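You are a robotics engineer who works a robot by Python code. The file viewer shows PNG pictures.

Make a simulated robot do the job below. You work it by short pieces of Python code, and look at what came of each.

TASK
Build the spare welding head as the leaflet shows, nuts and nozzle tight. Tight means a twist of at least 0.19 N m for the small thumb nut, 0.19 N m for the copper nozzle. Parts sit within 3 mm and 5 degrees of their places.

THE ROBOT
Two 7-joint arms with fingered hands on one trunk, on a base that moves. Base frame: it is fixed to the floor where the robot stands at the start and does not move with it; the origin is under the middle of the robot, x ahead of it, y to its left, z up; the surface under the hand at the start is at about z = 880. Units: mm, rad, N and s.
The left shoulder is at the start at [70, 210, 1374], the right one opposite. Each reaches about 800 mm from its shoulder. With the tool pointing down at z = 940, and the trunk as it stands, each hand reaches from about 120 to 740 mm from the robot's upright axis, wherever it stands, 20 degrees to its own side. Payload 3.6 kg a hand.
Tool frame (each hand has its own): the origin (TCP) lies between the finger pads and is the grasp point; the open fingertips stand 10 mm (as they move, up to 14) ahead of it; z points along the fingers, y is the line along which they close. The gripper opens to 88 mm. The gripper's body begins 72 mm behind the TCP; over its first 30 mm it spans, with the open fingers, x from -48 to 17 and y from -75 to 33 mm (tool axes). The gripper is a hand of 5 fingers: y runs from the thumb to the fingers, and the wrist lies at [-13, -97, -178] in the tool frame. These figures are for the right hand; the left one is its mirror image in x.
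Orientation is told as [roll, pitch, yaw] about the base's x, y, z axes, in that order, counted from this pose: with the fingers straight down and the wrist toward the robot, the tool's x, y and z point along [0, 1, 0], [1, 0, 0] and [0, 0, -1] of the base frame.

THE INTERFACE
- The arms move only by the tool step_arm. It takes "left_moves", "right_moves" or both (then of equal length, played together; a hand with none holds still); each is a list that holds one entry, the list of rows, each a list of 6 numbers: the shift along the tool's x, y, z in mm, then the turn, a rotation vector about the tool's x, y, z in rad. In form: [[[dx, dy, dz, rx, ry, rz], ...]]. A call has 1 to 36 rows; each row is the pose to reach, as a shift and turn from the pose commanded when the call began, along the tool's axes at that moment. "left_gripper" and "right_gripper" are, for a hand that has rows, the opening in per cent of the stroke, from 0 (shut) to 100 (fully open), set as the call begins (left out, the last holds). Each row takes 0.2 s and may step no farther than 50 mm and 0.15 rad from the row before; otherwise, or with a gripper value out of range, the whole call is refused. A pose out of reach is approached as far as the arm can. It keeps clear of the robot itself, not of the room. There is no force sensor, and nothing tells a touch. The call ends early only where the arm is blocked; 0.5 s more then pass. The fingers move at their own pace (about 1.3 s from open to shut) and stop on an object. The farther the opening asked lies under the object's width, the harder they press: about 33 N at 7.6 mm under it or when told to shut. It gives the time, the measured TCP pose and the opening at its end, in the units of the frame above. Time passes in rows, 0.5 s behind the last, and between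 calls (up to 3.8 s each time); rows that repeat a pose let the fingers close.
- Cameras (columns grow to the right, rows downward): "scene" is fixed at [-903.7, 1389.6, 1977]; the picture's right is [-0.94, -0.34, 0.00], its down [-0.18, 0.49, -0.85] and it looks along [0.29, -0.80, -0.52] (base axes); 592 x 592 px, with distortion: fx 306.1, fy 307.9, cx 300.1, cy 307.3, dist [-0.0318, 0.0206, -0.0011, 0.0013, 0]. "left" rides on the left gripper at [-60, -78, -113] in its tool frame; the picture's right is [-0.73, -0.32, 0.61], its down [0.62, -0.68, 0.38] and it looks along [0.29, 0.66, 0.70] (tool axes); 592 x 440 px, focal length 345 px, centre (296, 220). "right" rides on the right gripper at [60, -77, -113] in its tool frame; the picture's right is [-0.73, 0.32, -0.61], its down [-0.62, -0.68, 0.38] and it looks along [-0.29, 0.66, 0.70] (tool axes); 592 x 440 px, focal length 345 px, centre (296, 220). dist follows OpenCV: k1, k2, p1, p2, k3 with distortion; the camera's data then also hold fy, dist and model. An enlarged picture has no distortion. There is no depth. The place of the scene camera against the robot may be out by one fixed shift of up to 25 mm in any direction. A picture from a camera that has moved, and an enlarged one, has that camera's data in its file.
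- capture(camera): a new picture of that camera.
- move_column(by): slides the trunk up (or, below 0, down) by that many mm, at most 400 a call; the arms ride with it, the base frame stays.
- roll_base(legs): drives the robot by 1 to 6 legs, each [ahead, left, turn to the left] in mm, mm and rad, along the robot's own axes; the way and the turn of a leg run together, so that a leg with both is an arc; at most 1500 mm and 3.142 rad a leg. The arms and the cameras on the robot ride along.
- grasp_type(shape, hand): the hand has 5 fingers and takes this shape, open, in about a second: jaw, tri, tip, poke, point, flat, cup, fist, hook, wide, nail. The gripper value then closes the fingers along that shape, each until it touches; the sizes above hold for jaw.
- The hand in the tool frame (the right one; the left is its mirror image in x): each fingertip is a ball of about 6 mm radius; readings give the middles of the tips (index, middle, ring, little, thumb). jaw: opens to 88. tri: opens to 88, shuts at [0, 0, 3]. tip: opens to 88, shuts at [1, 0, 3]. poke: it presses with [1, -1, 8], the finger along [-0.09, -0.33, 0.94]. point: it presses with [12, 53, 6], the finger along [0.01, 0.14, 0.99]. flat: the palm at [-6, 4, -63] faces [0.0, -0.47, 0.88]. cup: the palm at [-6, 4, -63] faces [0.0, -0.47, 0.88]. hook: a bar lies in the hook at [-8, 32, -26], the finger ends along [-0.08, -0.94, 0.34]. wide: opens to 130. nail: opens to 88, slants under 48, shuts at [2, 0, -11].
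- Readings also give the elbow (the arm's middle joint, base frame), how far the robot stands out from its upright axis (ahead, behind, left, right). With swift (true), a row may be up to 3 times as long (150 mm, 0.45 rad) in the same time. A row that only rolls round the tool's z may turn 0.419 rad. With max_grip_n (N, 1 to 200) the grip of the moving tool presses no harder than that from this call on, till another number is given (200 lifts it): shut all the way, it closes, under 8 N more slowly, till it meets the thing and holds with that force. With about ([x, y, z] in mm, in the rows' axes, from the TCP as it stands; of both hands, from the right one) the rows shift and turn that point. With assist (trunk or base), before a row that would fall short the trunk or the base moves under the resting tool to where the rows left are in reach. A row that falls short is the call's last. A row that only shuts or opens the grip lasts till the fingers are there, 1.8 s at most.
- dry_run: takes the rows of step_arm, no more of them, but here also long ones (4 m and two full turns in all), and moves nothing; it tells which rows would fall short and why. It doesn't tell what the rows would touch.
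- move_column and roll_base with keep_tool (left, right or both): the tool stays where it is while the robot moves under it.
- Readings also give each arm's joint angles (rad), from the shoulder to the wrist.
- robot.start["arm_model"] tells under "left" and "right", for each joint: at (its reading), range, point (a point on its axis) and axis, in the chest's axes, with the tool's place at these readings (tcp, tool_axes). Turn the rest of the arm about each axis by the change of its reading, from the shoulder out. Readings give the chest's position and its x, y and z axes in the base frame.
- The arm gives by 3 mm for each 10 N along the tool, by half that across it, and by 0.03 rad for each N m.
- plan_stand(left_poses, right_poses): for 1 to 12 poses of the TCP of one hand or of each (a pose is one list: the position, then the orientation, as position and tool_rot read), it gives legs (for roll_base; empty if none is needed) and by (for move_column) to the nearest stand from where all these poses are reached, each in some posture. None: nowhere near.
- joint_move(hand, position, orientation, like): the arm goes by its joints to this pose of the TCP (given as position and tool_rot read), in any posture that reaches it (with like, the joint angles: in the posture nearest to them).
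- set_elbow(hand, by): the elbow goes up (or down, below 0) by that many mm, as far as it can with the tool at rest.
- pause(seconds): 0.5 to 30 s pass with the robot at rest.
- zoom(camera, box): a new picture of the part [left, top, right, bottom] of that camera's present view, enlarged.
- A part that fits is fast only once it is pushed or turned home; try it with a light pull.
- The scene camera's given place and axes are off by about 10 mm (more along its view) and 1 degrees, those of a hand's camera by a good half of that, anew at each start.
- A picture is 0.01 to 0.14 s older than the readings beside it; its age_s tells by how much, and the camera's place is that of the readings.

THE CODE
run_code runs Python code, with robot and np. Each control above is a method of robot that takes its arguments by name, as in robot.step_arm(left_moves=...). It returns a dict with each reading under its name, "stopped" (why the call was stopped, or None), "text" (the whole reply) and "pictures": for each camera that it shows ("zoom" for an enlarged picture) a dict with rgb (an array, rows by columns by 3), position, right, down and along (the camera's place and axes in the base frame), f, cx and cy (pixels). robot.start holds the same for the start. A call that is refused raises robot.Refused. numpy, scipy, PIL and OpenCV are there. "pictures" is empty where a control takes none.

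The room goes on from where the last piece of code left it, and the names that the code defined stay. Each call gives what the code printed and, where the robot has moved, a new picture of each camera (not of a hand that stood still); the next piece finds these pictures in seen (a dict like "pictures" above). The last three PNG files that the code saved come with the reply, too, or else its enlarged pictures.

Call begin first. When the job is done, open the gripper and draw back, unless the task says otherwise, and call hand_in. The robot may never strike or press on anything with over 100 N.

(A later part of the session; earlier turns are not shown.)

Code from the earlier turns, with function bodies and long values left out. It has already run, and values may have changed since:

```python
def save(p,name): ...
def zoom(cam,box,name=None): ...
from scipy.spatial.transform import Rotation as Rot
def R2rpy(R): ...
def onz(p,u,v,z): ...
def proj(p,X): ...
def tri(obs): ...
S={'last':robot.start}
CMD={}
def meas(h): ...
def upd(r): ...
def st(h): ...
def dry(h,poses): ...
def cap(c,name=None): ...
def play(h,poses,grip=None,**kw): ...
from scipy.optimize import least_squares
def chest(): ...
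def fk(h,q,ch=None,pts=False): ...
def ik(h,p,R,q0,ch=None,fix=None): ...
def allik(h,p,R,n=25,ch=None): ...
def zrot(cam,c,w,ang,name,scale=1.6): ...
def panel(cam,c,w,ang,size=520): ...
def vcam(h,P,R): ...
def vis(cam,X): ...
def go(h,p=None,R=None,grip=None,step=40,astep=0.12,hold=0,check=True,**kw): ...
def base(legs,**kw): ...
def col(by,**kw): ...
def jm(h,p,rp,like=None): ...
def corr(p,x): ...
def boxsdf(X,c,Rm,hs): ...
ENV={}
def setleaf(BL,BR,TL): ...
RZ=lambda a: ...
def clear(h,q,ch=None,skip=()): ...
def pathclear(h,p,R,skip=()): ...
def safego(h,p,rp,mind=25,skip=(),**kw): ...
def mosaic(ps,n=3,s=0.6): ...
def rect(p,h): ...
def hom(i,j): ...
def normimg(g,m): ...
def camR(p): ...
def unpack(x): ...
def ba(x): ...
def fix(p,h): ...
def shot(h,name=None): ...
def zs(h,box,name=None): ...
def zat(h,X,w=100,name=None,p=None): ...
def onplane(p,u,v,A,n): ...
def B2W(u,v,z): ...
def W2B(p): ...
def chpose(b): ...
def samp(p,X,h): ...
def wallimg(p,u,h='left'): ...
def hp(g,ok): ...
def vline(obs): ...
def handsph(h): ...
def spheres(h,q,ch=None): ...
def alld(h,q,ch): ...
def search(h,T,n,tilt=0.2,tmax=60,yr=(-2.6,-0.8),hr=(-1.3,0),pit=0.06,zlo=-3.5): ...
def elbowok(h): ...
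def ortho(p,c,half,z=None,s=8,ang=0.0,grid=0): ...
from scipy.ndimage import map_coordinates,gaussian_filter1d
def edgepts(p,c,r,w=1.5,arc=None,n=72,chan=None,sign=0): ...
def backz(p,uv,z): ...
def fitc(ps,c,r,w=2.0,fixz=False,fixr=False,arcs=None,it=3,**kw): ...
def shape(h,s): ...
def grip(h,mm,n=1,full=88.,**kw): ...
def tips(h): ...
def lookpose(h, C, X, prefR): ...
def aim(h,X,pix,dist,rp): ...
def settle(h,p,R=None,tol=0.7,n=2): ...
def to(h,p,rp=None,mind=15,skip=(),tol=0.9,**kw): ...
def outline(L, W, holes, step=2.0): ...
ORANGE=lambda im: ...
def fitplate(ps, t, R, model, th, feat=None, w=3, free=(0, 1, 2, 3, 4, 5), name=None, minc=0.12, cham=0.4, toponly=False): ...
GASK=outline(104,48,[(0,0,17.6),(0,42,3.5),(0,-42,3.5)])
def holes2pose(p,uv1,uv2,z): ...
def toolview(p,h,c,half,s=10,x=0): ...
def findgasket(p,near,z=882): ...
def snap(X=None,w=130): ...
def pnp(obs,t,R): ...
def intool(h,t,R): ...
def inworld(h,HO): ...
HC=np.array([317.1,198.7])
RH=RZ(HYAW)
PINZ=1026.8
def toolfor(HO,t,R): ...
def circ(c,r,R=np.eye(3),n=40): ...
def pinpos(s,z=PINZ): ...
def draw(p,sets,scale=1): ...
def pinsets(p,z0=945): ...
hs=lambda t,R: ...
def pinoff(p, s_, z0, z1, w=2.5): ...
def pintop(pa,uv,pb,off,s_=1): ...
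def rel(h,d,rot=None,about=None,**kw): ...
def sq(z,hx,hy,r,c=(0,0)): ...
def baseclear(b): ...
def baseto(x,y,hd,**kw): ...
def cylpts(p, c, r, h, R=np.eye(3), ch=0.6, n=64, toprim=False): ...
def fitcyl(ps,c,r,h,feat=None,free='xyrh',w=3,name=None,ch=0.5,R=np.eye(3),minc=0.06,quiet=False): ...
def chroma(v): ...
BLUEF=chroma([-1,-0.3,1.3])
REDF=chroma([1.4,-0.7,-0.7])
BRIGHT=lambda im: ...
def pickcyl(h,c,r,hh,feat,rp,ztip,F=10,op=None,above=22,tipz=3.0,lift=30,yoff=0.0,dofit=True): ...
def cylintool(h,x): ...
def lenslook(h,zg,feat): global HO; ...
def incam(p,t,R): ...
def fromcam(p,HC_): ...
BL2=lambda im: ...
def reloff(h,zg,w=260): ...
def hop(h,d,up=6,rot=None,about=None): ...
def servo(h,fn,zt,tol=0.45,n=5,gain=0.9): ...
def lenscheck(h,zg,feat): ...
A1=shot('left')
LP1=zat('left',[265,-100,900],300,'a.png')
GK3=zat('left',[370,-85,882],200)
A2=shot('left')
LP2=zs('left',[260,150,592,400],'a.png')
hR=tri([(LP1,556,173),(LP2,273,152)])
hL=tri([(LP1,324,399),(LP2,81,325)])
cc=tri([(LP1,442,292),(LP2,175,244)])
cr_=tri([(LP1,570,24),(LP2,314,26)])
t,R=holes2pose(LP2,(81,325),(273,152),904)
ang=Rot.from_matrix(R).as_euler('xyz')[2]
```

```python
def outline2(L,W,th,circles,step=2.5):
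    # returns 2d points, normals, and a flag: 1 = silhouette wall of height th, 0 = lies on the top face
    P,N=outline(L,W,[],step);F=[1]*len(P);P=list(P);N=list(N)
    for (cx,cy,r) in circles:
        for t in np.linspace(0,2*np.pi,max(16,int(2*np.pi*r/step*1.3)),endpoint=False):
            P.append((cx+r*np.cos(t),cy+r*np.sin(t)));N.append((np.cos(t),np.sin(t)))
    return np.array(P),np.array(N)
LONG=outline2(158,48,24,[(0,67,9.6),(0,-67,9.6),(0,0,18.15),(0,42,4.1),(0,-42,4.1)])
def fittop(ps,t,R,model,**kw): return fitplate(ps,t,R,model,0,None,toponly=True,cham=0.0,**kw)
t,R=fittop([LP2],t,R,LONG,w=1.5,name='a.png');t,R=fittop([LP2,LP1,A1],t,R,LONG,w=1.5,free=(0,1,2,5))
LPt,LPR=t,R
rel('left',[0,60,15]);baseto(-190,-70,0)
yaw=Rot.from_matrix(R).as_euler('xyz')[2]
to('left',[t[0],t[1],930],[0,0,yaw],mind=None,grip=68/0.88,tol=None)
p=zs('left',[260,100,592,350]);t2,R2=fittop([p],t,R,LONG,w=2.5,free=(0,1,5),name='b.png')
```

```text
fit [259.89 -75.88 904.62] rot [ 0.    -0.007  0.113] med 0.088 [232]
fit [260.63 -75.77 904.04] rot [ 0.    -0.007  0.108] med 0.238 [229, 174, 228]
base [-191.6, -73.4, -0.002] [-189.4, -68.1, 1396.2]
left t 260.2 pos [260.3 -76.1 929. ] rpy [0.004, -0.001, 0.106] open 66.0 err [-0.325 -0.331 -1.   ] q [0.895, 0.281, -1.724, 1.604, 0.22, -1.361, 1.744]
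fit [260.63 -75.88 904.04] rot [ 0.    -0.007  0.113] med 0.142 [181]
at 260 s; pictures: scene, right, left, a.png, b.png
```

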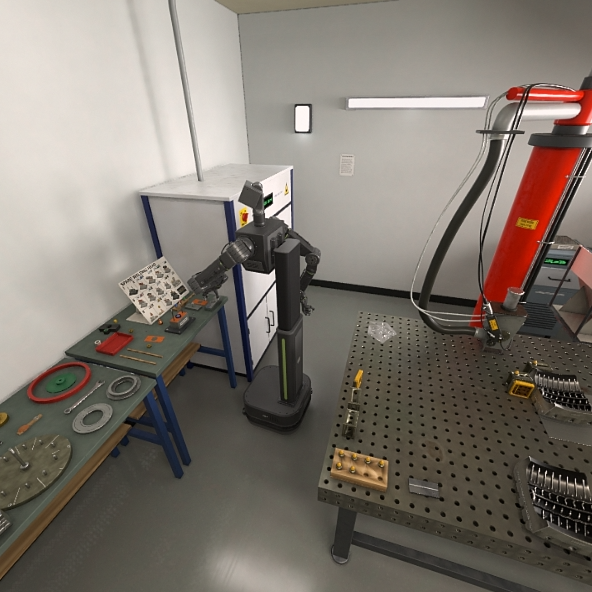

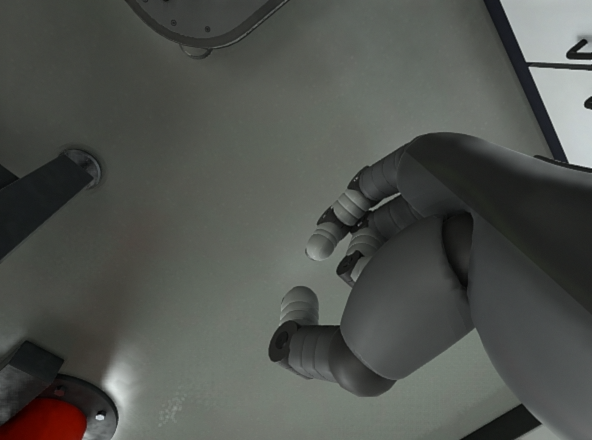

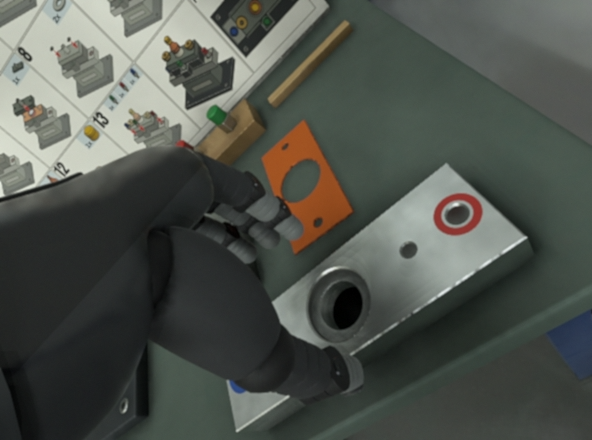

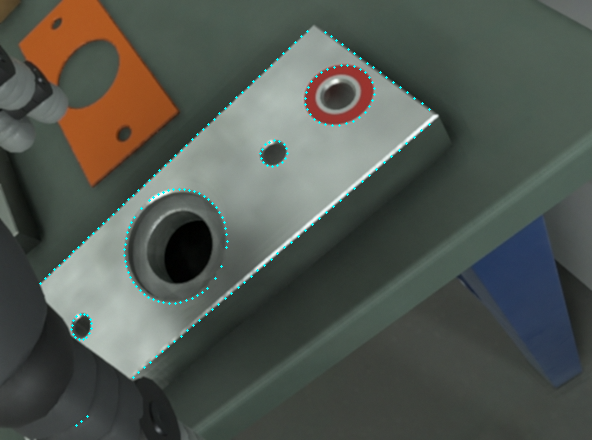

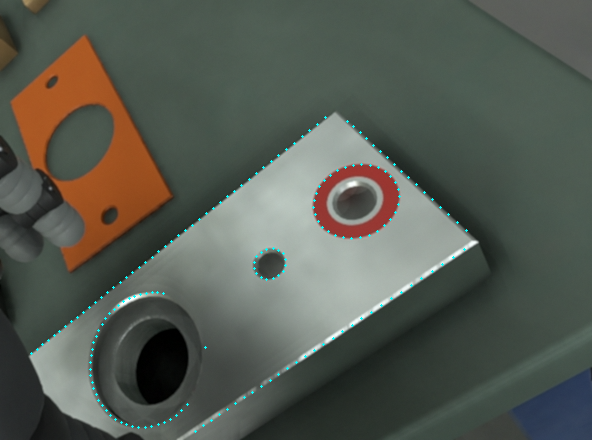

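```python
to('left',[260.5,-75.8,898.5],[0,0,0.112],mind=None,step=8)
play('left',[CMD['left']]*3,grip=0,max_grip_n=30);st('left');print(tips('left').tolist())
p0=zs('left',[230,100,592,370]);t0_,R0_=fittop([p0],LPt,RZ(0.112),LONG,w=3,free=(0,1,2,5))
rel('left',[0,0,40],step=6);st('left')
p=zs('left',[230,100,592,370]);HCm=incam(p0,t0_,R0_);t,R=fittop([p],*fromcam(p,HCm),LONG,w=3,name='a.png');HCm=incam(p,t,R)
```

```text
left t 263.0 pos [258.7 -74.5 897.8] rpy [0.0, -0.002, 0.112] open 68.0 err [-1.8  1.3 -0.7] q [0.857, 0.257, -1.754, 1.51, 0.18, -1.292, 1.778]
left t 264.9 pos [258.4 -74.5 897.9] rpy [0.0, -0.002, 0.112] open 35.4 err [-2.1  1.3 -0.6] q [0.857, 0.255, -1.754, 1.508, 0.18, -1.292, 1.777]
[[-5.7, 28.4, 3.5], [8.4, 28.6, 2.8], [23.0, 28.1, 0.3], [36.2, 23.6, -9.9], [-0.4, -27.2, 3.4]]
fit [259.07 -76.9  904.48] rot [0.    0.    0.148] med 0.106 [185]
left t 266.9 pos [257.7 -74.4 938.4] rpy [0.0, -0.002, 0.112] open 34.6 err [-2.8  1.4 -0.1] q [0.915, 0.293, -1.73, 1.648, 0.234, -1.389, 1.758]
fit [258.22 -77.14 944.34] rot [0.005 0.007 0.163] med 0.095 [178]
at 267 s; pictures: scene, left, a.png
```

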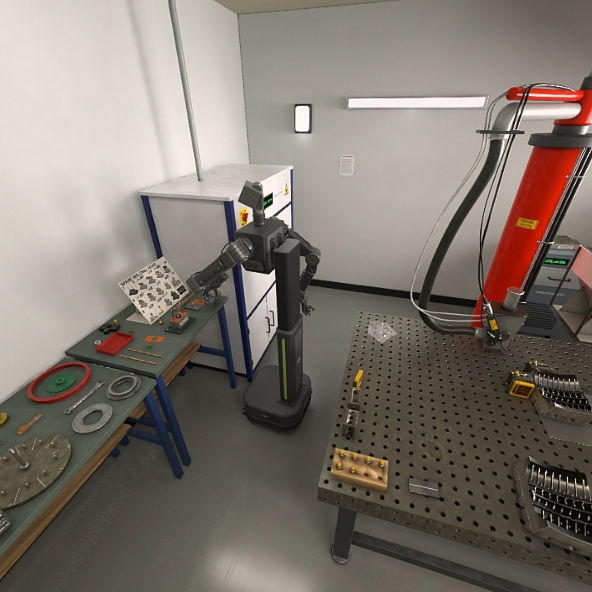

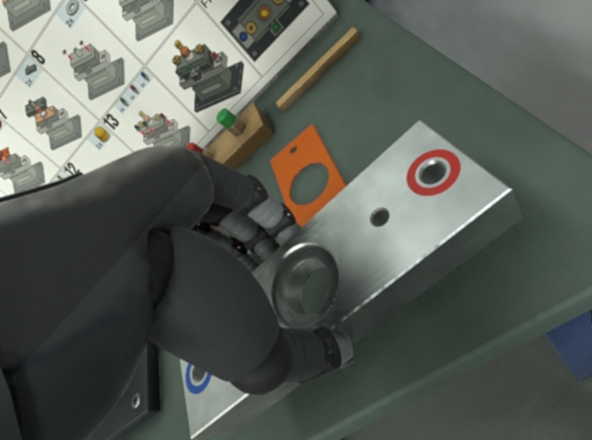

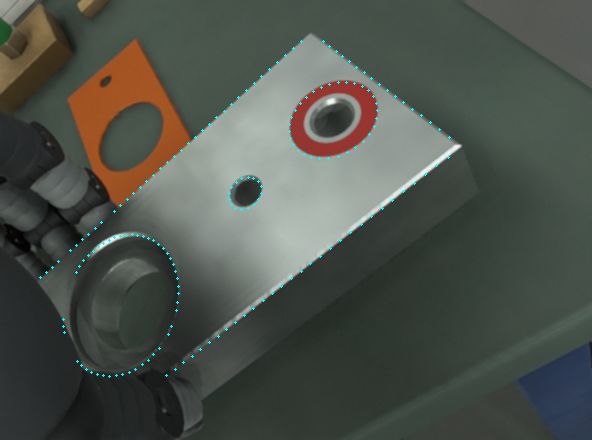

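```python
CAMM={'left':np.array([-58.3,-75.9,-116.9])}
def ho_from(p,h,t,R):
    # pose in the tool frame, free of the reading noise (uses the mean camera place)
    return p['R'].T@(t-p['position'])+CAMM[h],p['R'].T@R
HO=ho_from(p,'left',t,R);print(HO[0])
Pt,Rt=toolfor(HO,[*HC,1027+24+14],RZ(0.079));print(Pt,R2rpy(Rt))
to('left',[305,0,995],Rt,mind=None,tol=None,step=20)
to('left',[315,45,1060],Rt,mind=None,tol=None,step=20)
to('left',Pt,Rt,mind=None,tol=None,step=20)
p=zs('left',[230,100,592,370]);t,R=fittop([p],*fromcam(p,HCm),LONG,w=3,name='a.png');HCm=incam(p,t,R)
q=zs('left',[300,220,592,440]);save(draw(q,pinsets(q)),'b.png')
```

```text
[-1.183 -1.094 -6.581]
[ 318.22   199.883 1058.423] [-0.005 -0.009  0.028]
left t 268.6 pos [304.3   2.  993.7] rpy [-0.006, -0.009, 0.03] open 34.5 err [-0.7  2.  -1.3] q [1.049, 0.559, -1.674, 1.812, 0.36, -1.253, 1.569]
left t 270.0 pos [ 315.5   46.8 1060.3] rpy [-0.006, -0.009, 0.03] open 32.8 err [0.5 1.8 0.3] q [1.168, 0.73, -1.618, 1.97, 0.504, -1.276, 1.471]
left t 272.6 pos [ 316.6  202.7 1056.9] rpy [-0.006, -0.009, 0.03] open 32.8 err [-1.62   2.817 -1.523] q [1.18, 1.14, -1.634, 1.969, 0.6, -0.923, 1.23]
fit [ 317.3   201.39 1061.67] rot [-0.025 -0.045  0.059] med 0.148 [184]
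at 273 s; pictures: scene, left, a.png, b.png
```

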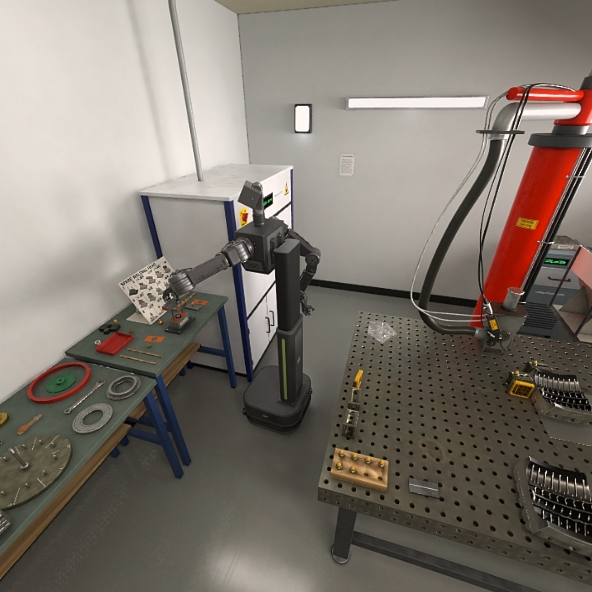

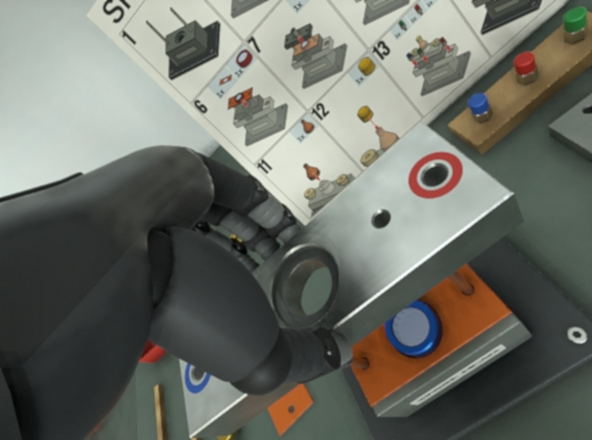

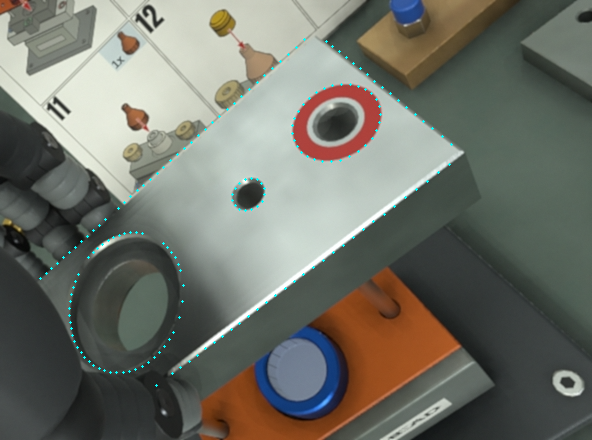

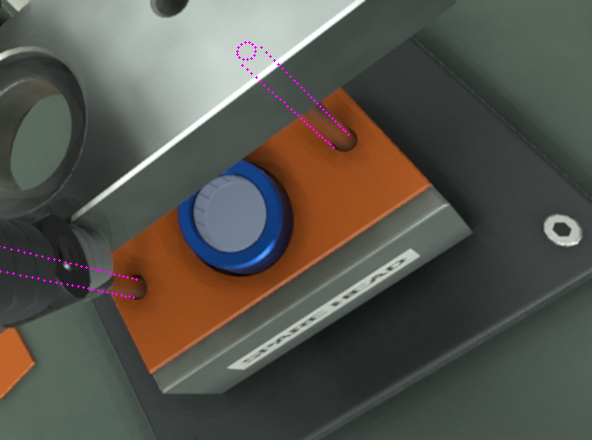

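```python
def fit3(ps,t,R,edges,w=2,free=(0,1,2,3,4,5),name=None,minc=0.05,quiet=False,occl=None):
    # edges(cam_in_object) -> list of (points, tangents, feature or None, weight)
    t=np.array(t,float)
    for ww in (w,w/2,max(0.6,w/4)):
        D=[]
        for p in ps:
            im=p['rgb'].astype(float);lg=[np.log(im[...,i]+15) for i in range(3)];cam=R.T@(p['position']-t)
            for P3,T3,feat,wt in edges(cam):
                X=P3@R.T+t;uv0=proj(p,X);ins=(uv0[:,0]>8)&(uv0[:,0]<im.shape[1]-8)&(uv0[:,1]>8)&(uv0[:,1]<im.shape[0]-8)
                if occl is not None: ins&=~occl(p,X)
                if ins.sum()==0: continue
                P3_,X,uv0=P3[ins],X[ins],uv0[ins]
                ta=proj(p,X+0.1*T3[ins]@R.T)-uv0;ta/=np.linalg.norm(ta,axis=1)[:,None];nn=np.c_[-ta[:,1],ta[:,0]]
                s_=((X-p['position'])@p['along'])/p['f'];rr=np.arange(-ww,ww+1e-6,0.04)
                uv=uv0[:,None]+nn[:,None]*(rr[None,:]/s_[:,None])[...,None];sg=max(1,1.0*s_.mean()/0.04)
                chs=[feat(im)] if feat else lg
                g=np.sqrt(sum((gaussian_filter1d(map_coordinates(c_,[uv[...,1]-.5,uv[...,0]-.5],order=1),sg,axis=1,order=1,mode='nearest')*sg*2.5)**2 for c_ in chs)/len(chs))
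                kk=g.argmax(1);u=uv[np.arange(len(X)),kk];ok=(kk>1)&(kk<len(rr)-2)&(g.max(1)>minc)
                D.append((p,P3_[ok],u[ok],nn[ok],s_[ok],wt))
        fr=list(free)
        def full(x): y=np.zeros(6);y[fr]=x;return y
        def f(x):
            y=full(x);Rn=Rot.from_rotvec(y[3:]/50).as_matrix()@R
            return np.r_[np.concatenate([((proj(p,P3@Rn.T+t+y[:3])-u)*n).sum(1)*s_*wt for p,P3,u,n,s_,wt in D]),x*0.003]
        s=least_squares(f,np.zeros(len(fr)),loss='cauchy',f_scale=max(0.12,ww/8));y=full(s.x);t=t+y[:3];R=Rot.from_rotvec(y[3:]/50).as_matrix()@R
    if name: save(mosaic([draw(p,[(d[1]@R.T+t,(0,255,255)) for d in D if d[0] is p]) for p in ps],min(3,len(ps)),1),name)
    if not quiet: print('fit3',t.round(2),'rot',Rot.from_matrix(R).as_euler('xyz').round(4),'med',round(float(np.median(abs(s.fun))),3),sum(len(d[1]) for d in D))
    return t,R
def seg(A,B,step=2.5,m=2.5):
    A=np.array(A,float);B=np.array(B,float);L=np.linalg.norm(B-A);e=(B-A)/L;s=np.arange(m,L-m+1e-6,step)
    return A+np.outer(s,e),np.tile(e,(len(s),1))
def ring(c,r,n=36):
    th=np.linspace(0,2*np.pi,n,endpoint=False);return circ(c,r,n=n),np.c_[-np.sin(th),np.cos(th),0*th]
def boxedges(cam,hx,hy,z0,z1,ch=0.4,c=(0,0)):
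    # silhouette edges of a chamfered box
    E=[];k=ch*0.5
    cx,cy=c
    fx={s:(cam[0]-cx)*s>hx for s in (1,-1)};fy={s:(cam[1]-cy)*s>hy for s in (1,-1)}
    for s in (1,-1):
        z=z0+k if fx[s] else z1-k;E.append(seg((cx+s*(hx-k),cy-hy,z),(cx+s*(hx-k),cy+hy,z))+(None,1))
        z=z0+k if fy[s] else z1-k;E.append(seg((cx-hx,cy+s*(hy-k),z),(cx+hx,cy+s*(hy-k),z))+(None,1))
        for s2 in (1,-1):
            if fx[s]!=fy[s2]: E.append(seg((cx+s*(hx-k),cy+s2*(hy-k),z0),(cx+s*(hx-k),cy+s2*(hy-k),z1),1.5,1.5)+(None,1))
    return E
def long_e(cam): return boxedges(cam,24,79,-24,0)+[ring((0,-67,0),9.6)+(REDF,1.5),ring((0,67,0),9.6)+(BLUEF,1.5),ring((0,-42,0),4.1,24)+(None,0.7),ring((0,0,0),18.15,48)+(None,0.5)]
za=zs('left',[370,110,560,251]);zb=zs('left',[260,200,480,364]);zc=zs('left',[150,320,310,439])
t,R=fit3([za,zb,zc],t,R,long_e,w=2.5,name='a.png')
t,R=fit3([za,zb,zc],t,R,long_e,w=1.2,name='a.png')
print('check on table');fit3([LP2,A2],LPt,RZ(0.112),long_e,w=2.5,name='b.png');fit3([p0],t0_,R0_,long_e,w=2.5)
```

```text
fit3 [ 316.55  201.3  1062.89] rot [-0.021 -0.011  0.062] med 0.097 253
fit3 [ 316.13  201.22 1063.99] rot [ 0.001 -0.007  0.07 ] med 0.06 272
check on table
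fit3 [260.11 -76.04 905.17] rot [0.003 0.007 0.115] med 0.085 471
fit3 [259.56 -77.06 904.31] rot [0.004 0.001 0.152] med 0.074 213
at 273 s; pictures: a.png, b.png
```

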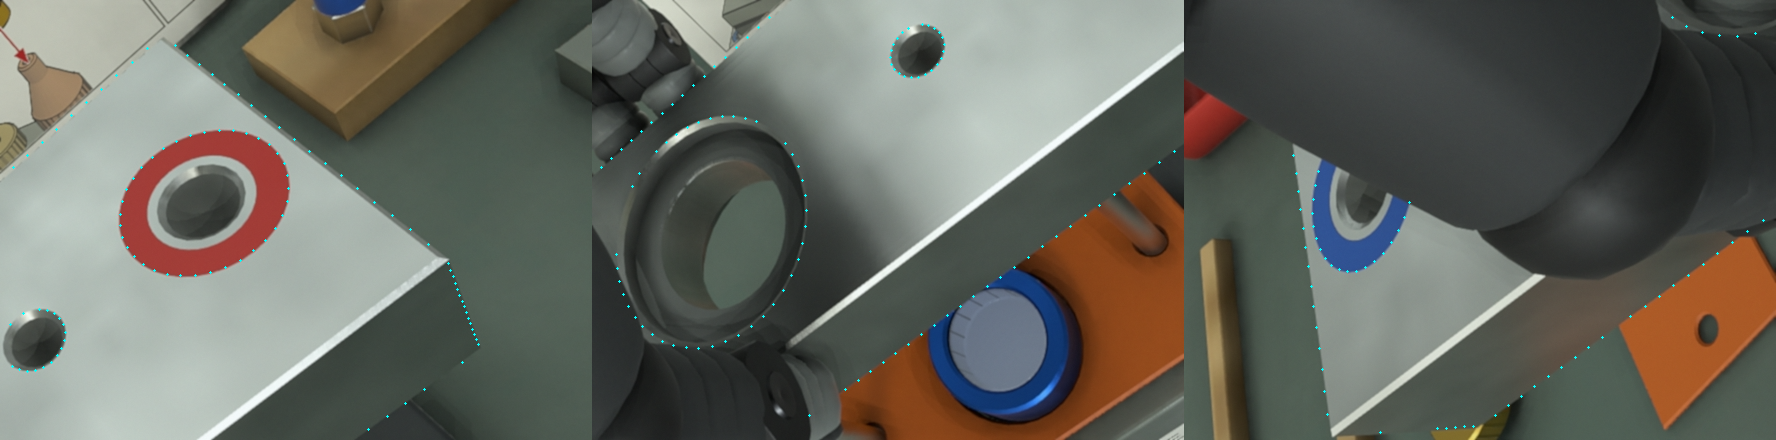

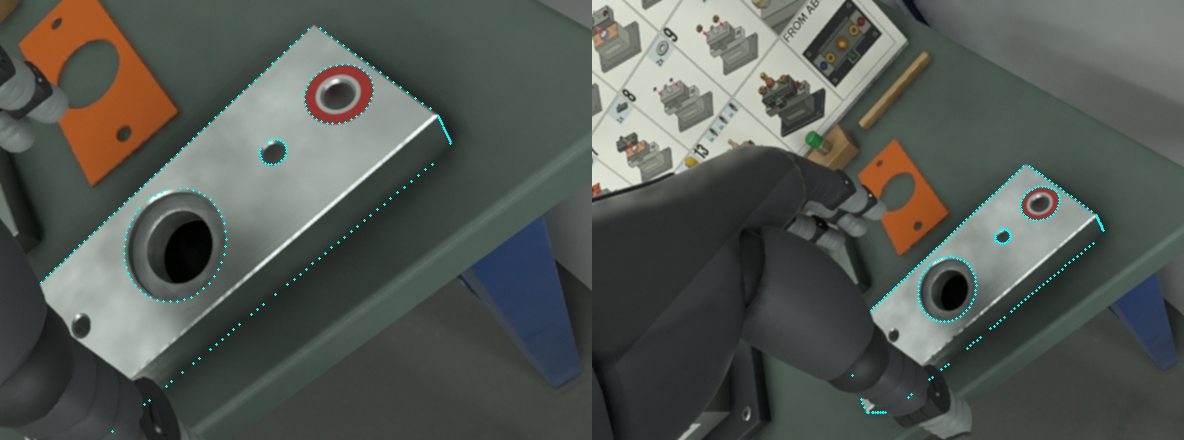

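```python
t,R=fit3([za,zb,zc],t,R,long_e,w=1.0);HCm=incam(za,t,R)
def headfit(h,zg,name=None,w=250):
    q=zat(h,[*HC,zg],w)
    tg,Rg=fitplate([q],[*HC,zg],RH,GASK,2,ORANGE,w=2.5,free=(0,1,2,5),name=name)
    return q,tg,Rg
q,tg,Rg=headfit('left',945,'a.png');print(pinoff(q,1,948,960),pinoff(q,-1,948,962))
yawof=lambda R:Rot.from_matrix(R).as_euler('xyz')[2]
def plateoff(h,zg,th):
    q,tg,Rg=headfit(h,zg);t,R=fromcam(q,HCm);tb=t-R[:,2]*th
    e=Rot.from_matrix(RZ(0.079)@R.T).as_rotvec();d=tb-tg
    print('bottom off',d.round(2),'above pins',round(d[2]+zg-PINZ,1),'rot needed',e.round(4),'gasket yaw',round(yawof(Rg),4));return d,e,tb
d,e,tb=plateoff('left',945,24)
hop('left',[-d[0],-d[1],(PINZ+3.5-945)-d[2]],up=3,rot=e,about=tb)
d,e,tb=plateoff('left',945,24)
```

```text
fit3 [ 316.13  201.23 1064.  ] rot [ 0.    -0.006  0.07 ] med 0.061 272
fit [316.42 197.2  947.32] rot [0.    0.    0.081] med 0.061 [136]
(np.float64(-0.25), 6.2, array([-0.806,  0.592,  0.   ])) (np.float64(-0.9), 6.1, array([-0.176,  0.984,  0.   ]))
fit [316.44 197.21 947.28] rot [0.    0.    0.081] med 0.062 [138]
bottom off [-0.15  4.04 92.73] above pins 10.9 rot needed [-0.001  0.006  0.009] gasket yaw 0.0807
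fit [316.57 195.79 946.57] rot [0.    0.    0.078] med 0.061 [131]
bottom off [-0.27 -1.24 85.97] above pins 4.2 rot needed [0.001 0.006 0.012] gasket yaw 0.0778
at 275 s; pictures: scene, left, a.png
```

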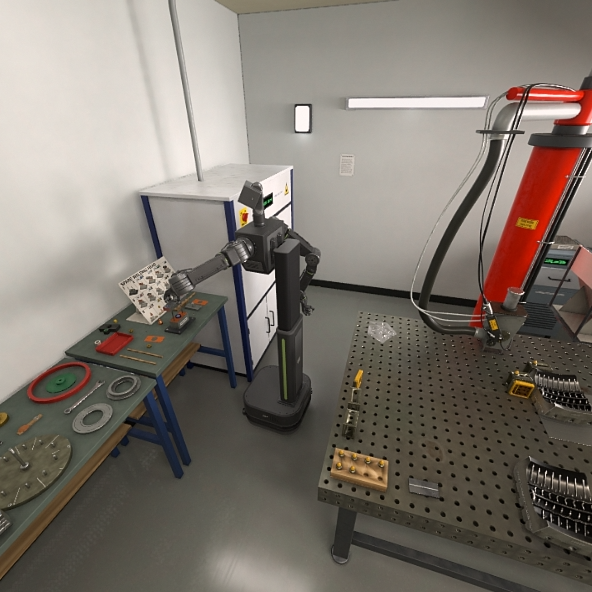

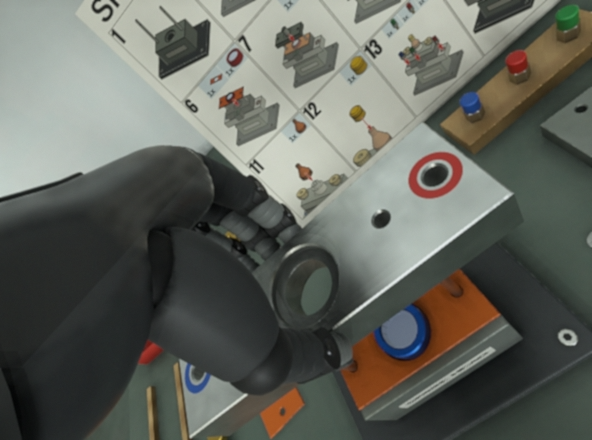

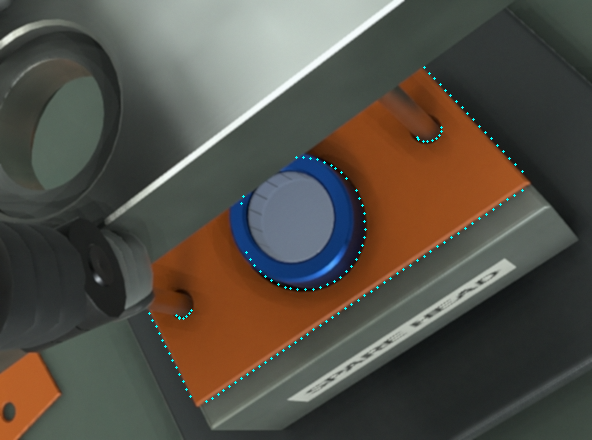

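```python
def headfit(h,zg,name=None,w=250,bias=1.3):
    q=zat(h,[*HC,zg],w)
    tg,Rg=fitplate([q],[*HC,zg],RH,GASK,2,ORANGE,w=2.5,free=(0,1,2,5),name=name)
    d=tg-q['position'];tg=tg+d/abs(d[2])*bias
    return q,tg,Rg
def plateservo(h,zg,th,gap=3.0,n=4):
    for i in range(n):
        d,e,tb=plateoff(h,zg,th)
        if np.linalg.norm(d[:2])+42*abs(e[2])<0.75 and np.abs(e[:2]).max()<0.012: return d
        hop(h,[-0.85*d[0],-0.85*d[1],(PINZ+gap-zg)-d[2]],up=4,rot=e*0.7,about=tb)
    return plateoff(h,zg,th)[0]
d=plateservo('left',945,24)
```

```text
fit [316.58 195.81 946.54] rot [0.    0.    0.078] med 0.065 [130]
bottom off [-0.72 -1.61 87.31] above pins 5.5 rot needed [0.001 0.006 0.012] gasket yaw 0.0779
fit [316.2  196.46 947.12] rot [0.    0.    0.078] med 0.062 [130]
bottom off [ 0.72 -0.81 85.1 ] above pins 3.3 rot needed [ 0.001  0.005 -0.003] gasket yaw 0.0776
fit [315.54 196.78 946.22] rot [0.    0.    0.079] med 0.054 [130]
bottom off [-0.33 -0.35 85.06] above pins 3.3 rot needed [ 0.004 -0.006  0.004] gasket yaw 0.0787
at 278 s; pictures: scene, 516_zoom.png, 518_zoom.png, 520_zoom.png
```

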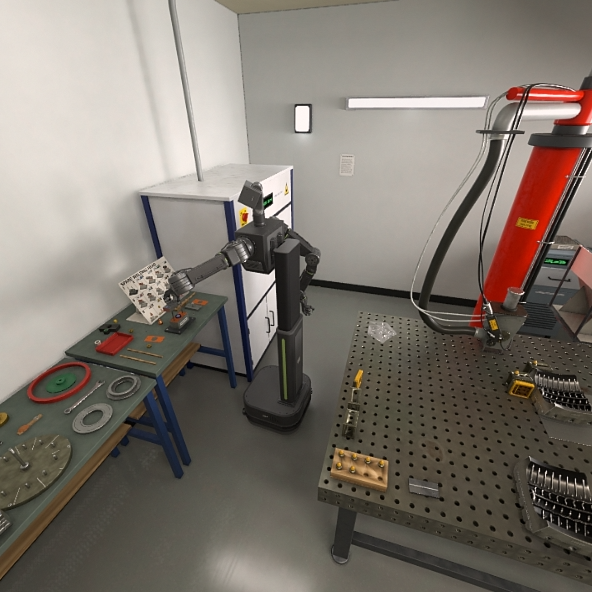

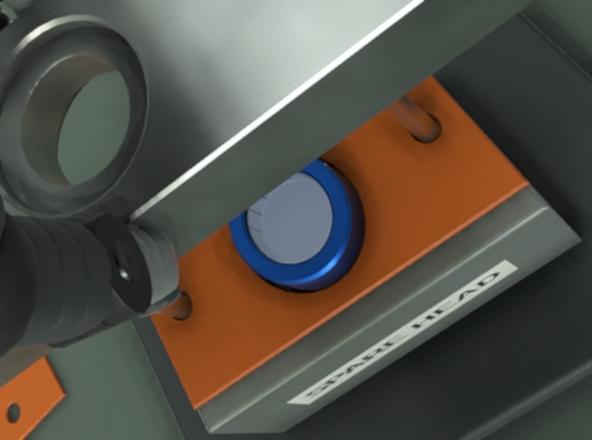

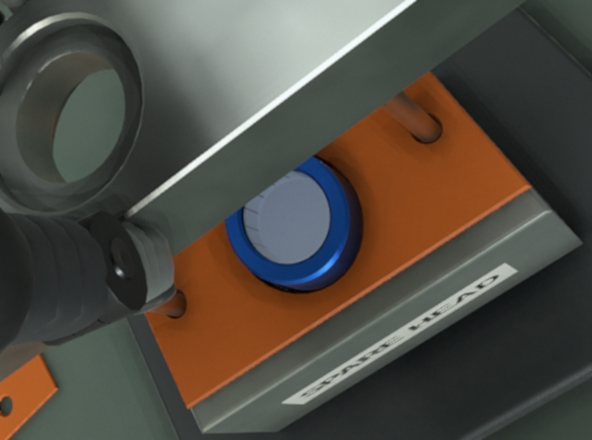

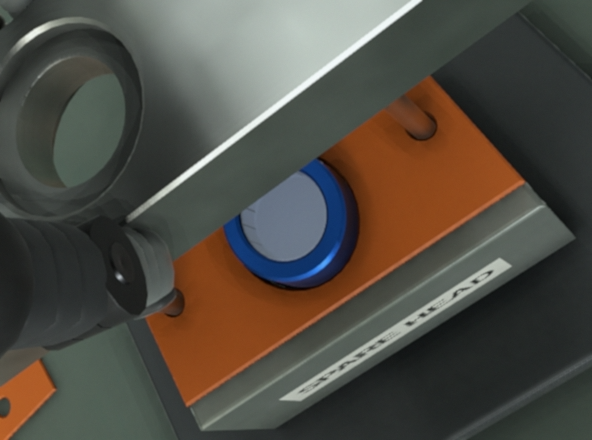

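```python
def descend(h,total,step=3,lim=2.5,sub=1.5):
    e0=meas(h)[0][2]-CMD[h][0][2];done=0
    while done<total-1e-6:
        s_=min(step,total-done);rel(h,[0,0,-s_],step=sub);done+=s_
        p,R=meas(h);e=p-CMD[h][0];print(' z %.1f'%p[2],'err',e.round(1),'drot',Rot.from_matrix(R@CMD[h][1].T).as_rotvec().round(3),'open',S['last'][h+'_opening'])
        if e[2]-e0>lim: print('resist');return False
    return True
ok=descend('left',9)
za=zs('left',[370,110,560,251]);zb=zs('left',[260,200,480,364]);zc=zs('left',[150,320,310,439])
t,R=fromcam(za,HCm);print(t,Rot.from_matrix(R).as_euler('xyz'));t,R=fit3([za,zb,zc],t,R,long_e,w=1.5);HCm=incam(za,t,R)
d,e,tb=plateoff('left',945,24);save(zb,'a.png')
```

```text
z 1045.4 err [-1.6  2.4  0.2] drot [-0.006 -0.001 -0.007] open 32.8
 z 1041.9 err [-1.4  1.9 -0.3] drot [-0.006 -0.001 -0.007] open 32.8
 z 1039.2 err [-1.2  0.5  0. ] drot [-0.006 -0.001 -0.007] open 32.8
[ 316.828  196.17  1044.14 ] [-0.004  0.006  0.076]
fit3 [ 316.87  196.16 1044.03] rot [-0.008  0.008  0.077] med 0.06 278
fit [316.23 195.95 945.96] rot [0.    0.    0.079] med 0.054 [119]
bottom off [ 0.02 -0.35 75.37] above pins -6.4 rot needed [ 0.009 -0.007  0.002] gasket yaw 0.0793
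at 280 s; pictures: scene, left, a.png
```

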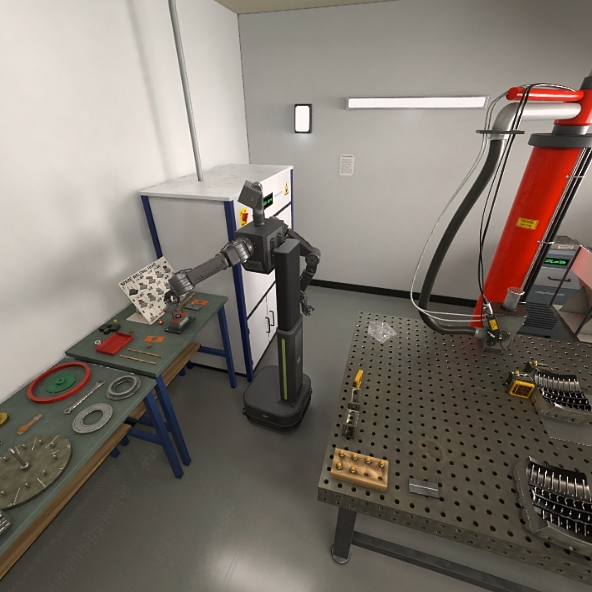

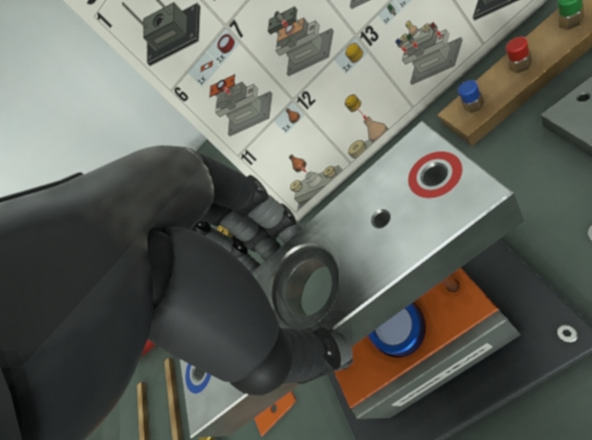

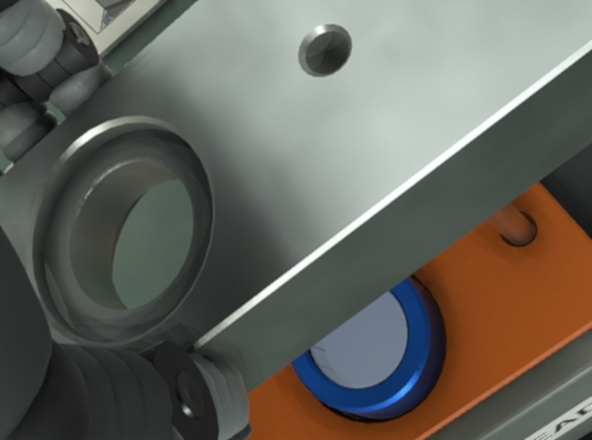

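```python
ok=descend('left',63,step=7,sub=2.5)
za=zs('left',[370,110,560,251]);zb=zs('left',[260,200,480,364]);zc=zs('left',[150,320,310,439])
t,R=fit3([za,zb,zc],*fromcam(za,HCm),long_e,w=1.5);HCm=incam(za,t,R);save(zb,'a.png')
```

```text
z 1033.2 err [-1.7  1.5  1. ] drot [-0.006 -0.001 -0.007] open 32.8
 z 1024.6 err [-1.6  0.9 -0.6] drot [-0.006 -0.003 -0.007] open 32.8
 z 1017.7 err [-1.9  1.3 -0.5] drot [-0.006 -0.001 -0.007] open 32.8
 z 1011.6 err [-1.   0.6  0.4] drot [-0.006 -0.003 -0.007] open 32.8
 z 1003.1 err [-0.5  1.8 -1.1] drot [-0.006 -0.003 -0.007] open 32.8
 z 995.8 err [-0.6  1.  -1.4] drot [-0.006 -0.003 -0.007] open 32.8
 z 989.8 err [-1.8  0.7 -0.4] drot [-0.007 -0.001 -0.006] open 33.0
 z 981.8 err [-0.7  0.9 -1.4] drot [-0.007 -0.002 -0.006] open 33.0
 z 976.1 err [-1.1  2.1 -0.1] drot [-0.007 -0.002 -0.006] open 33.0
fit3 [316.14 195.6  981.7 ] rot [0.001 0.009 0.074] med 0.059 268
at 289 s; pictures: scene, left, a.png
```

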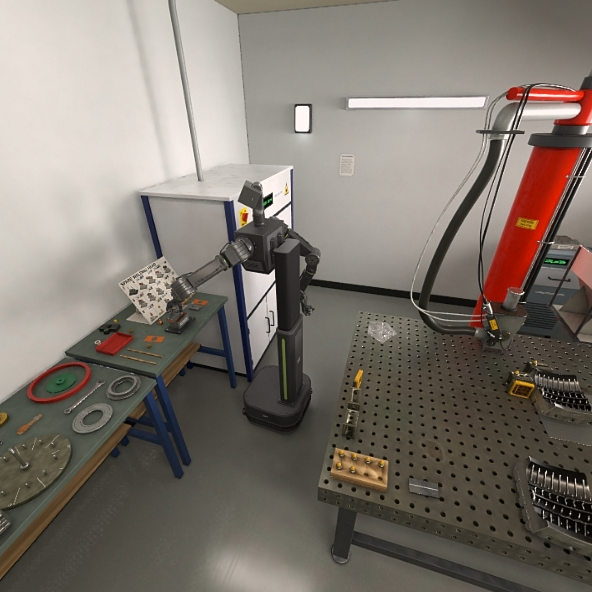

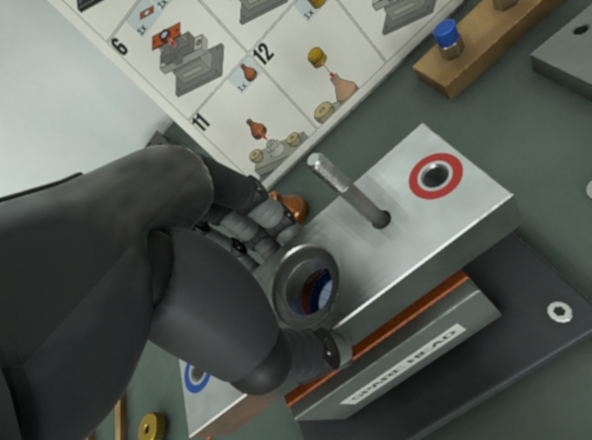

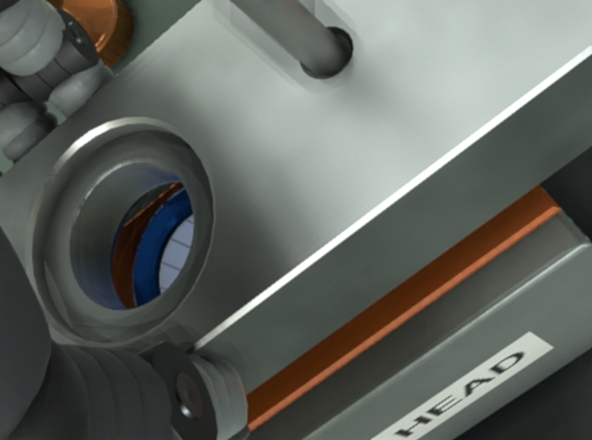

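```python
ok=descend('left',17,step=2.5,sub=1.3,lim=2.4)
za=zs('left',[370,110,560,251]);zb=zs('left',[260,200,480,364]);zc=zs('left',[150,320,310,439])
t,R=fit3([za,zb,zc],*fromcam(za,HCm),long_e,w=1.5);save(zb,'a.png')
```

```text
z 973.7 err [-0.3  1.3  0. ] drot [-0.007 -0.002 -0.006] open 33.0
 z 970.4 err [-0.5  1.9 -0.8] drot [-0.006 -0.001 -0.006] open 33.0
 z 969.2 err [-0.9  1.3  0.5] drot [-0.007  0.    -0.006] open 33.0
 z 967.6 err [-1.5  0.7  1.4] drot [-0.007  0.    -0.006] open 33.0
STOPPED: stopped in row 2 (left hand): the arm was blocked; the commanded pose is now the measured one
!! ['stopped in row 2 (left hand): the arm was blocked; the commanded pose is now the measured one']
Traceback (most recent call last):
  File "code94", line 5, in descend
    s_=min(step,total-done);rel(h,[0,0,-s_],step=sub);done+=s_
                            ~~~^^^^^^^^^^^^^^^^^^^^^^
  File "code62", line 7, in rel
    return go(h,p,R,check=False,**kw)
  File "code20", line 12, in go
    return play(h,ps+[ps[-1]]*hold,grip,**kw)
  File "code5", line 13, in play
    raise RuntimeError('move short/stopped '+str(short)+str(r.get('stopped')))
RuntimeError: move short/stopped ['stopped in row 2 (left hand): the arm was blocked; the commanded pose is now the measured one']stopped in row 2 (left hand): the arm was blocked; the commanded pose is now the measured one
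at 293 s; pictures: scene, left
```

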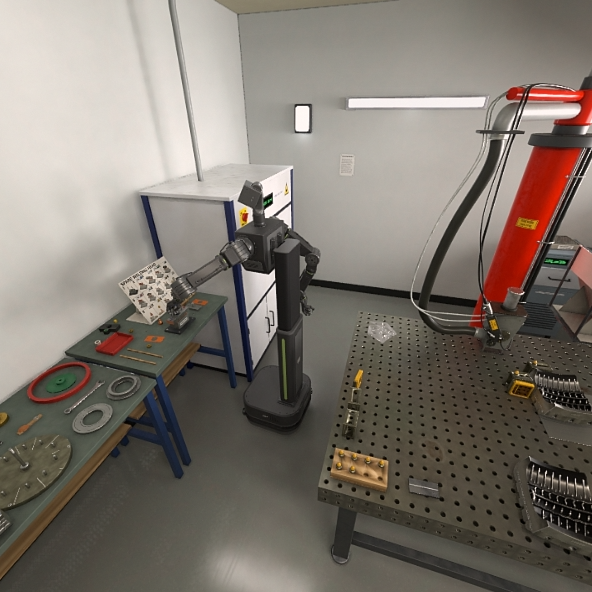

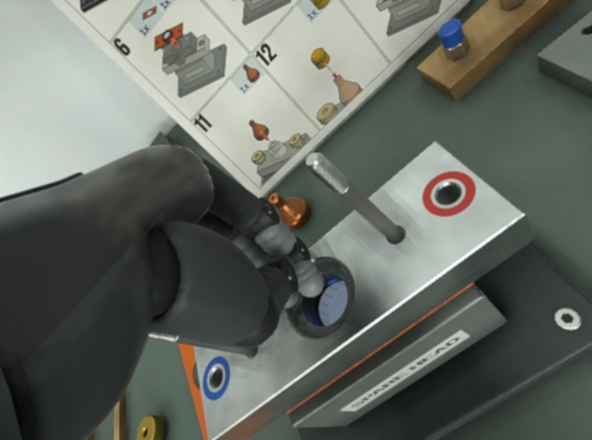

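```python
st('left');print(S['last']['text'][-700:]);print(tips('left').tolist())
za=zs('left',[380,125,570,266]);zb=zs('left',[260,220,480,384]);zc=zs('left',[150,320,310,439])
t,R=fit3([za,zb,zc],np.r_[HC-[0.5,2],969.3],RH,long_e,w=3);t,R=fit3([za,zb,zc],t,R,long_e,w=1.5,name='a.png')
```

```text
left t 293.3 pos [320.2 199.2 974.5] rpy [-0.011, -0.008, 0.042] open 11.7 err [0. 0. 0.] q [1.023, 1.012, -1.672, 1.765, 0.4, -0.794, 1.374]
5, 0.996, 0.007]
right_opening: 17.0
right_shape: nail
right_fingertips: [[2.3, 13.9, -10.0], [-6.4, -3.2, -40.0], [-20.8, -6.2, -46.4], [-29.9, -7.0, -51.5], [1.6, -15.3, -10.5]]
right_joint angles: [-0.99, 0.232, -0.009, 1.433, 0.009, -0.794, 0.002]
right_elbow: [-356.4, -345.9, 1208.2]
left joints allow a turn about the tool's z of: [0.524, -2.443]
trunk travel left (down, up): [-934.0, 6.0]
robot x, y, heading: [-191.6, -73.4, -0.002]
stands out: [556.0, 267.0, 524.0, 358.0]
chest position: [-188.9, -67.4, 1396.6]
chest axes: [[1.0, -0.0004, -0.001], [0.0004, 1.0, -0.0009], [0.001, 0.0009, 1.0]]
stopped in row 2 (left hand): the arm was blocked; the commanded pose is now the measured one
[[-4.4, 5.9, 0.0], [8.2, 5.5, -0.5], [23.7, 18.3, -1.6], [36.0, 17.1, -9.9], [-1.2, 13.3, -10.3]]
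fit3 [318.   196.96 969.03] rot [-0.001  0.004  0.077] med 0.064 275
fit3 [318.06 196.98 968.94] rot [-0.     0.002  0.078] med 0.053 274
at 294 s; pictures: a.png
```

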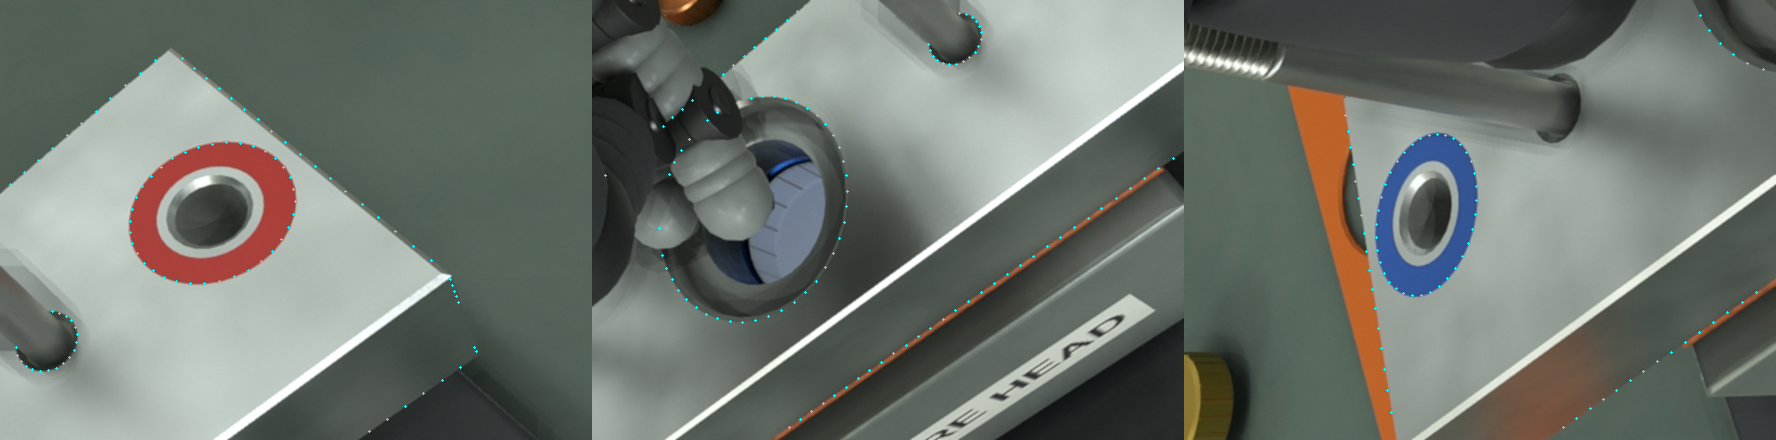

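```python
rel('left',[0,0,30],step=5);st('left');print(tips('left').tolist())
rel('left',[0,0,50],step=10);st('left')
grip('left',70,n=6,max_grip_n=200);st('left');print(tips('left').tolist())
q=zat('left',[*HC,960],300,'a.png')
t,R=fit3([q],np.r_[HC-[0,1.5],969],RH,long_e,w=2)
zoom('scene',[155,295,205,345],'b.png')
```

```text
left t 296.2 pos [ 319.   200.3 1002.9] rpy [-0.011, -0.008, 0.042] open 0.4 err [-1.2  1.1 -1.6] q [1.068, 1.056, -1.653, 1.834, 0.468, -0.838, 1.321]
[[-5.3, 0.2, 0.3], [8.4, 1.7, 2.2], [23.1, 2.0, 0.2], [35.8, 3.6, -9.3], [0.5, 10.3, -3.0]]
left t 297.6 pos [ 320.4  199.4 1051.9] rpy [-0.013, -0.008, 0.042] open 0.4 err [ 0.2  0.2 -2.6] q [1.147, 1.117, -1.611, 1.943, 0.585, -0.923, 1.243]
left t 299.5 pos [ 320.2  199.8 1052.3] rpy [-0.013, -0.008, 0.042] open 71.4 err [ 0.   0.6 -2.2] q [1.147, 1.119, -1.611, 1.944, 0.585, -0.923, 1.243]
[[-5.6, 40.0, 4.4], [9.0, 40.9, 2.5], [23.5, 41.5, 0.2], [35.8, 39.7, -12.5], [0.1, -42.3, 3.0]]
fit3 [317.38 196.89 968.31] rot [-0.002  0.039  0.075] med 0.098 238
at 300 s; pictures: scene, left, a.png, b.png
```

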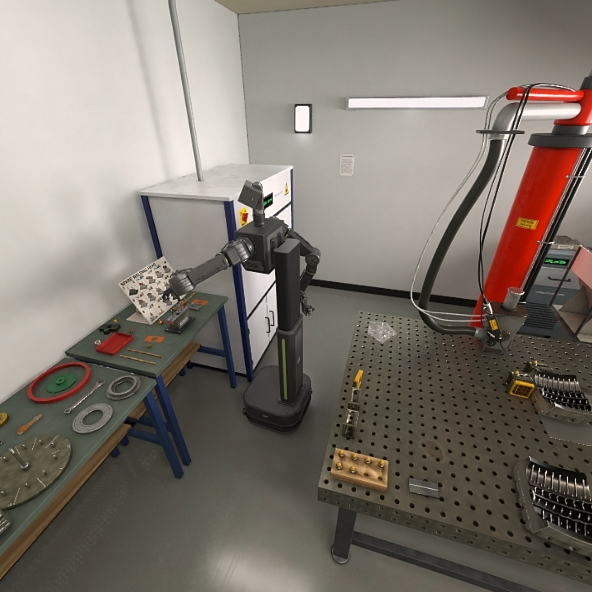

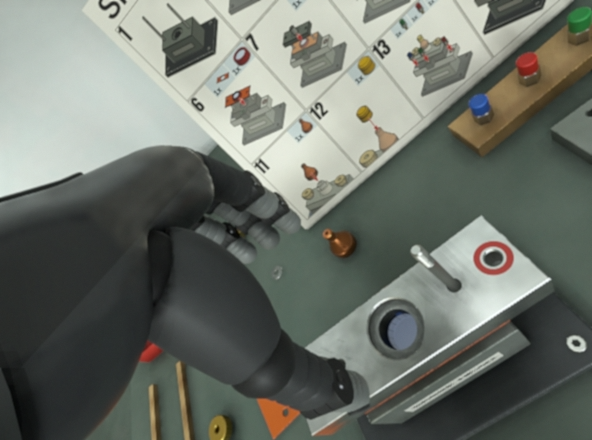

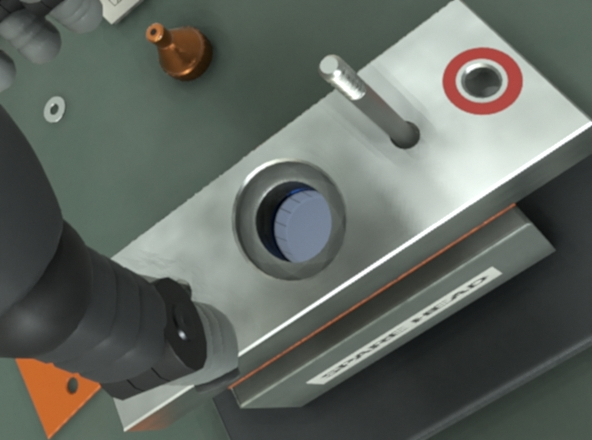

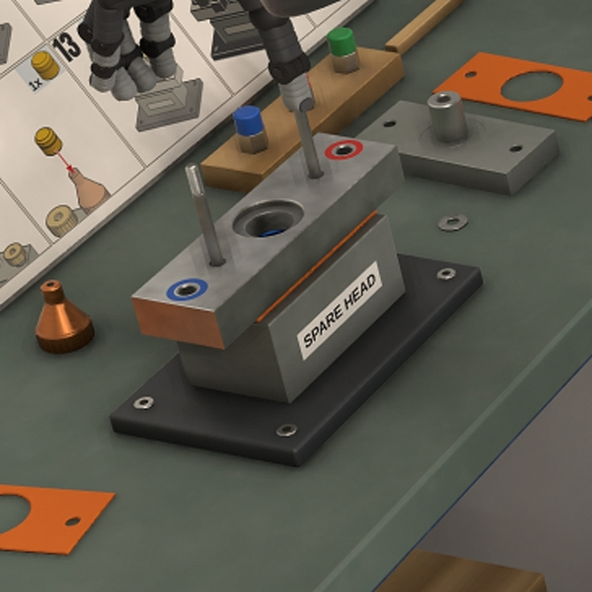

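```python
t,R=holes2pose(A1,(369,184),(437,244),882);print(yawof(R))
t,R=fitplate([GK3],t,R,GASK,2,ORANGE,free=(0,1,5));G3=(t,R)
ENV['head']=(np.array([317,198.7,953.5]),RZ(0.08),np.array([30,52,73.5]))
ENV['plate']=(np.array([317,198.7,957]),RZ(0.08),np.array([24,79,12.]))
to('left',[330,60,1060],[0,0,-0.4],mind=5,tol=None)
shape('left','nail');grip('left',18,n=6)
yaw=yawof(R);print(yaw)
P=t+R@[20.9,0,0]
to('left',[P[0],P[1],930],[0,0,yaw],tol=None,mind=5)
print(tips('left').tolist())
a=zat('left',t,280);t,R=fitplate([a],t,R,GASK,2,ORANGE,free=(0,1,5),name='a.png')
```

```text
holes [410.562 -68.621 882.   ] [327.108 -72.65  882.   ] 83.55165060264655
-1.5225481391176088
fit [368.74 -70.7  882.  ] rot [ 0.     0.    -1.524] med 0.261 [231]
left t 300.9 pos [ 331.1   59.9 1057. ] rpy [0.003, 0.0, -0.398] open 71.4 err [ 1.1 -0.1 -3. ] q [1.23, 0.824, -1.674, 1.873, 0.693, -0.867, 0.97]
-1.5235356102922304
left t 307.5 pos [369.8 -89.7 928.7] rpy [0.0, 0.004, -1.523] open 18.5 err [ 0.069  1.876 -1.3  ] q [1.033, 0.033, -1.543, 0.538, 1.979, -0.85, -1.365]
[[-2.1, 15.2, -10.0], [7.2, -3.2, -39.8], [21.1, -6.5, -46.1], [31.3, -7.2, -52.4], [-1.4, -16.0, -12.0]]
fit [367.84 -68.53 882.  ] rot [ 0.    0.   -1.53] med 0.163 [197]
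at 307 s; pictures: scene, left, a.png
```

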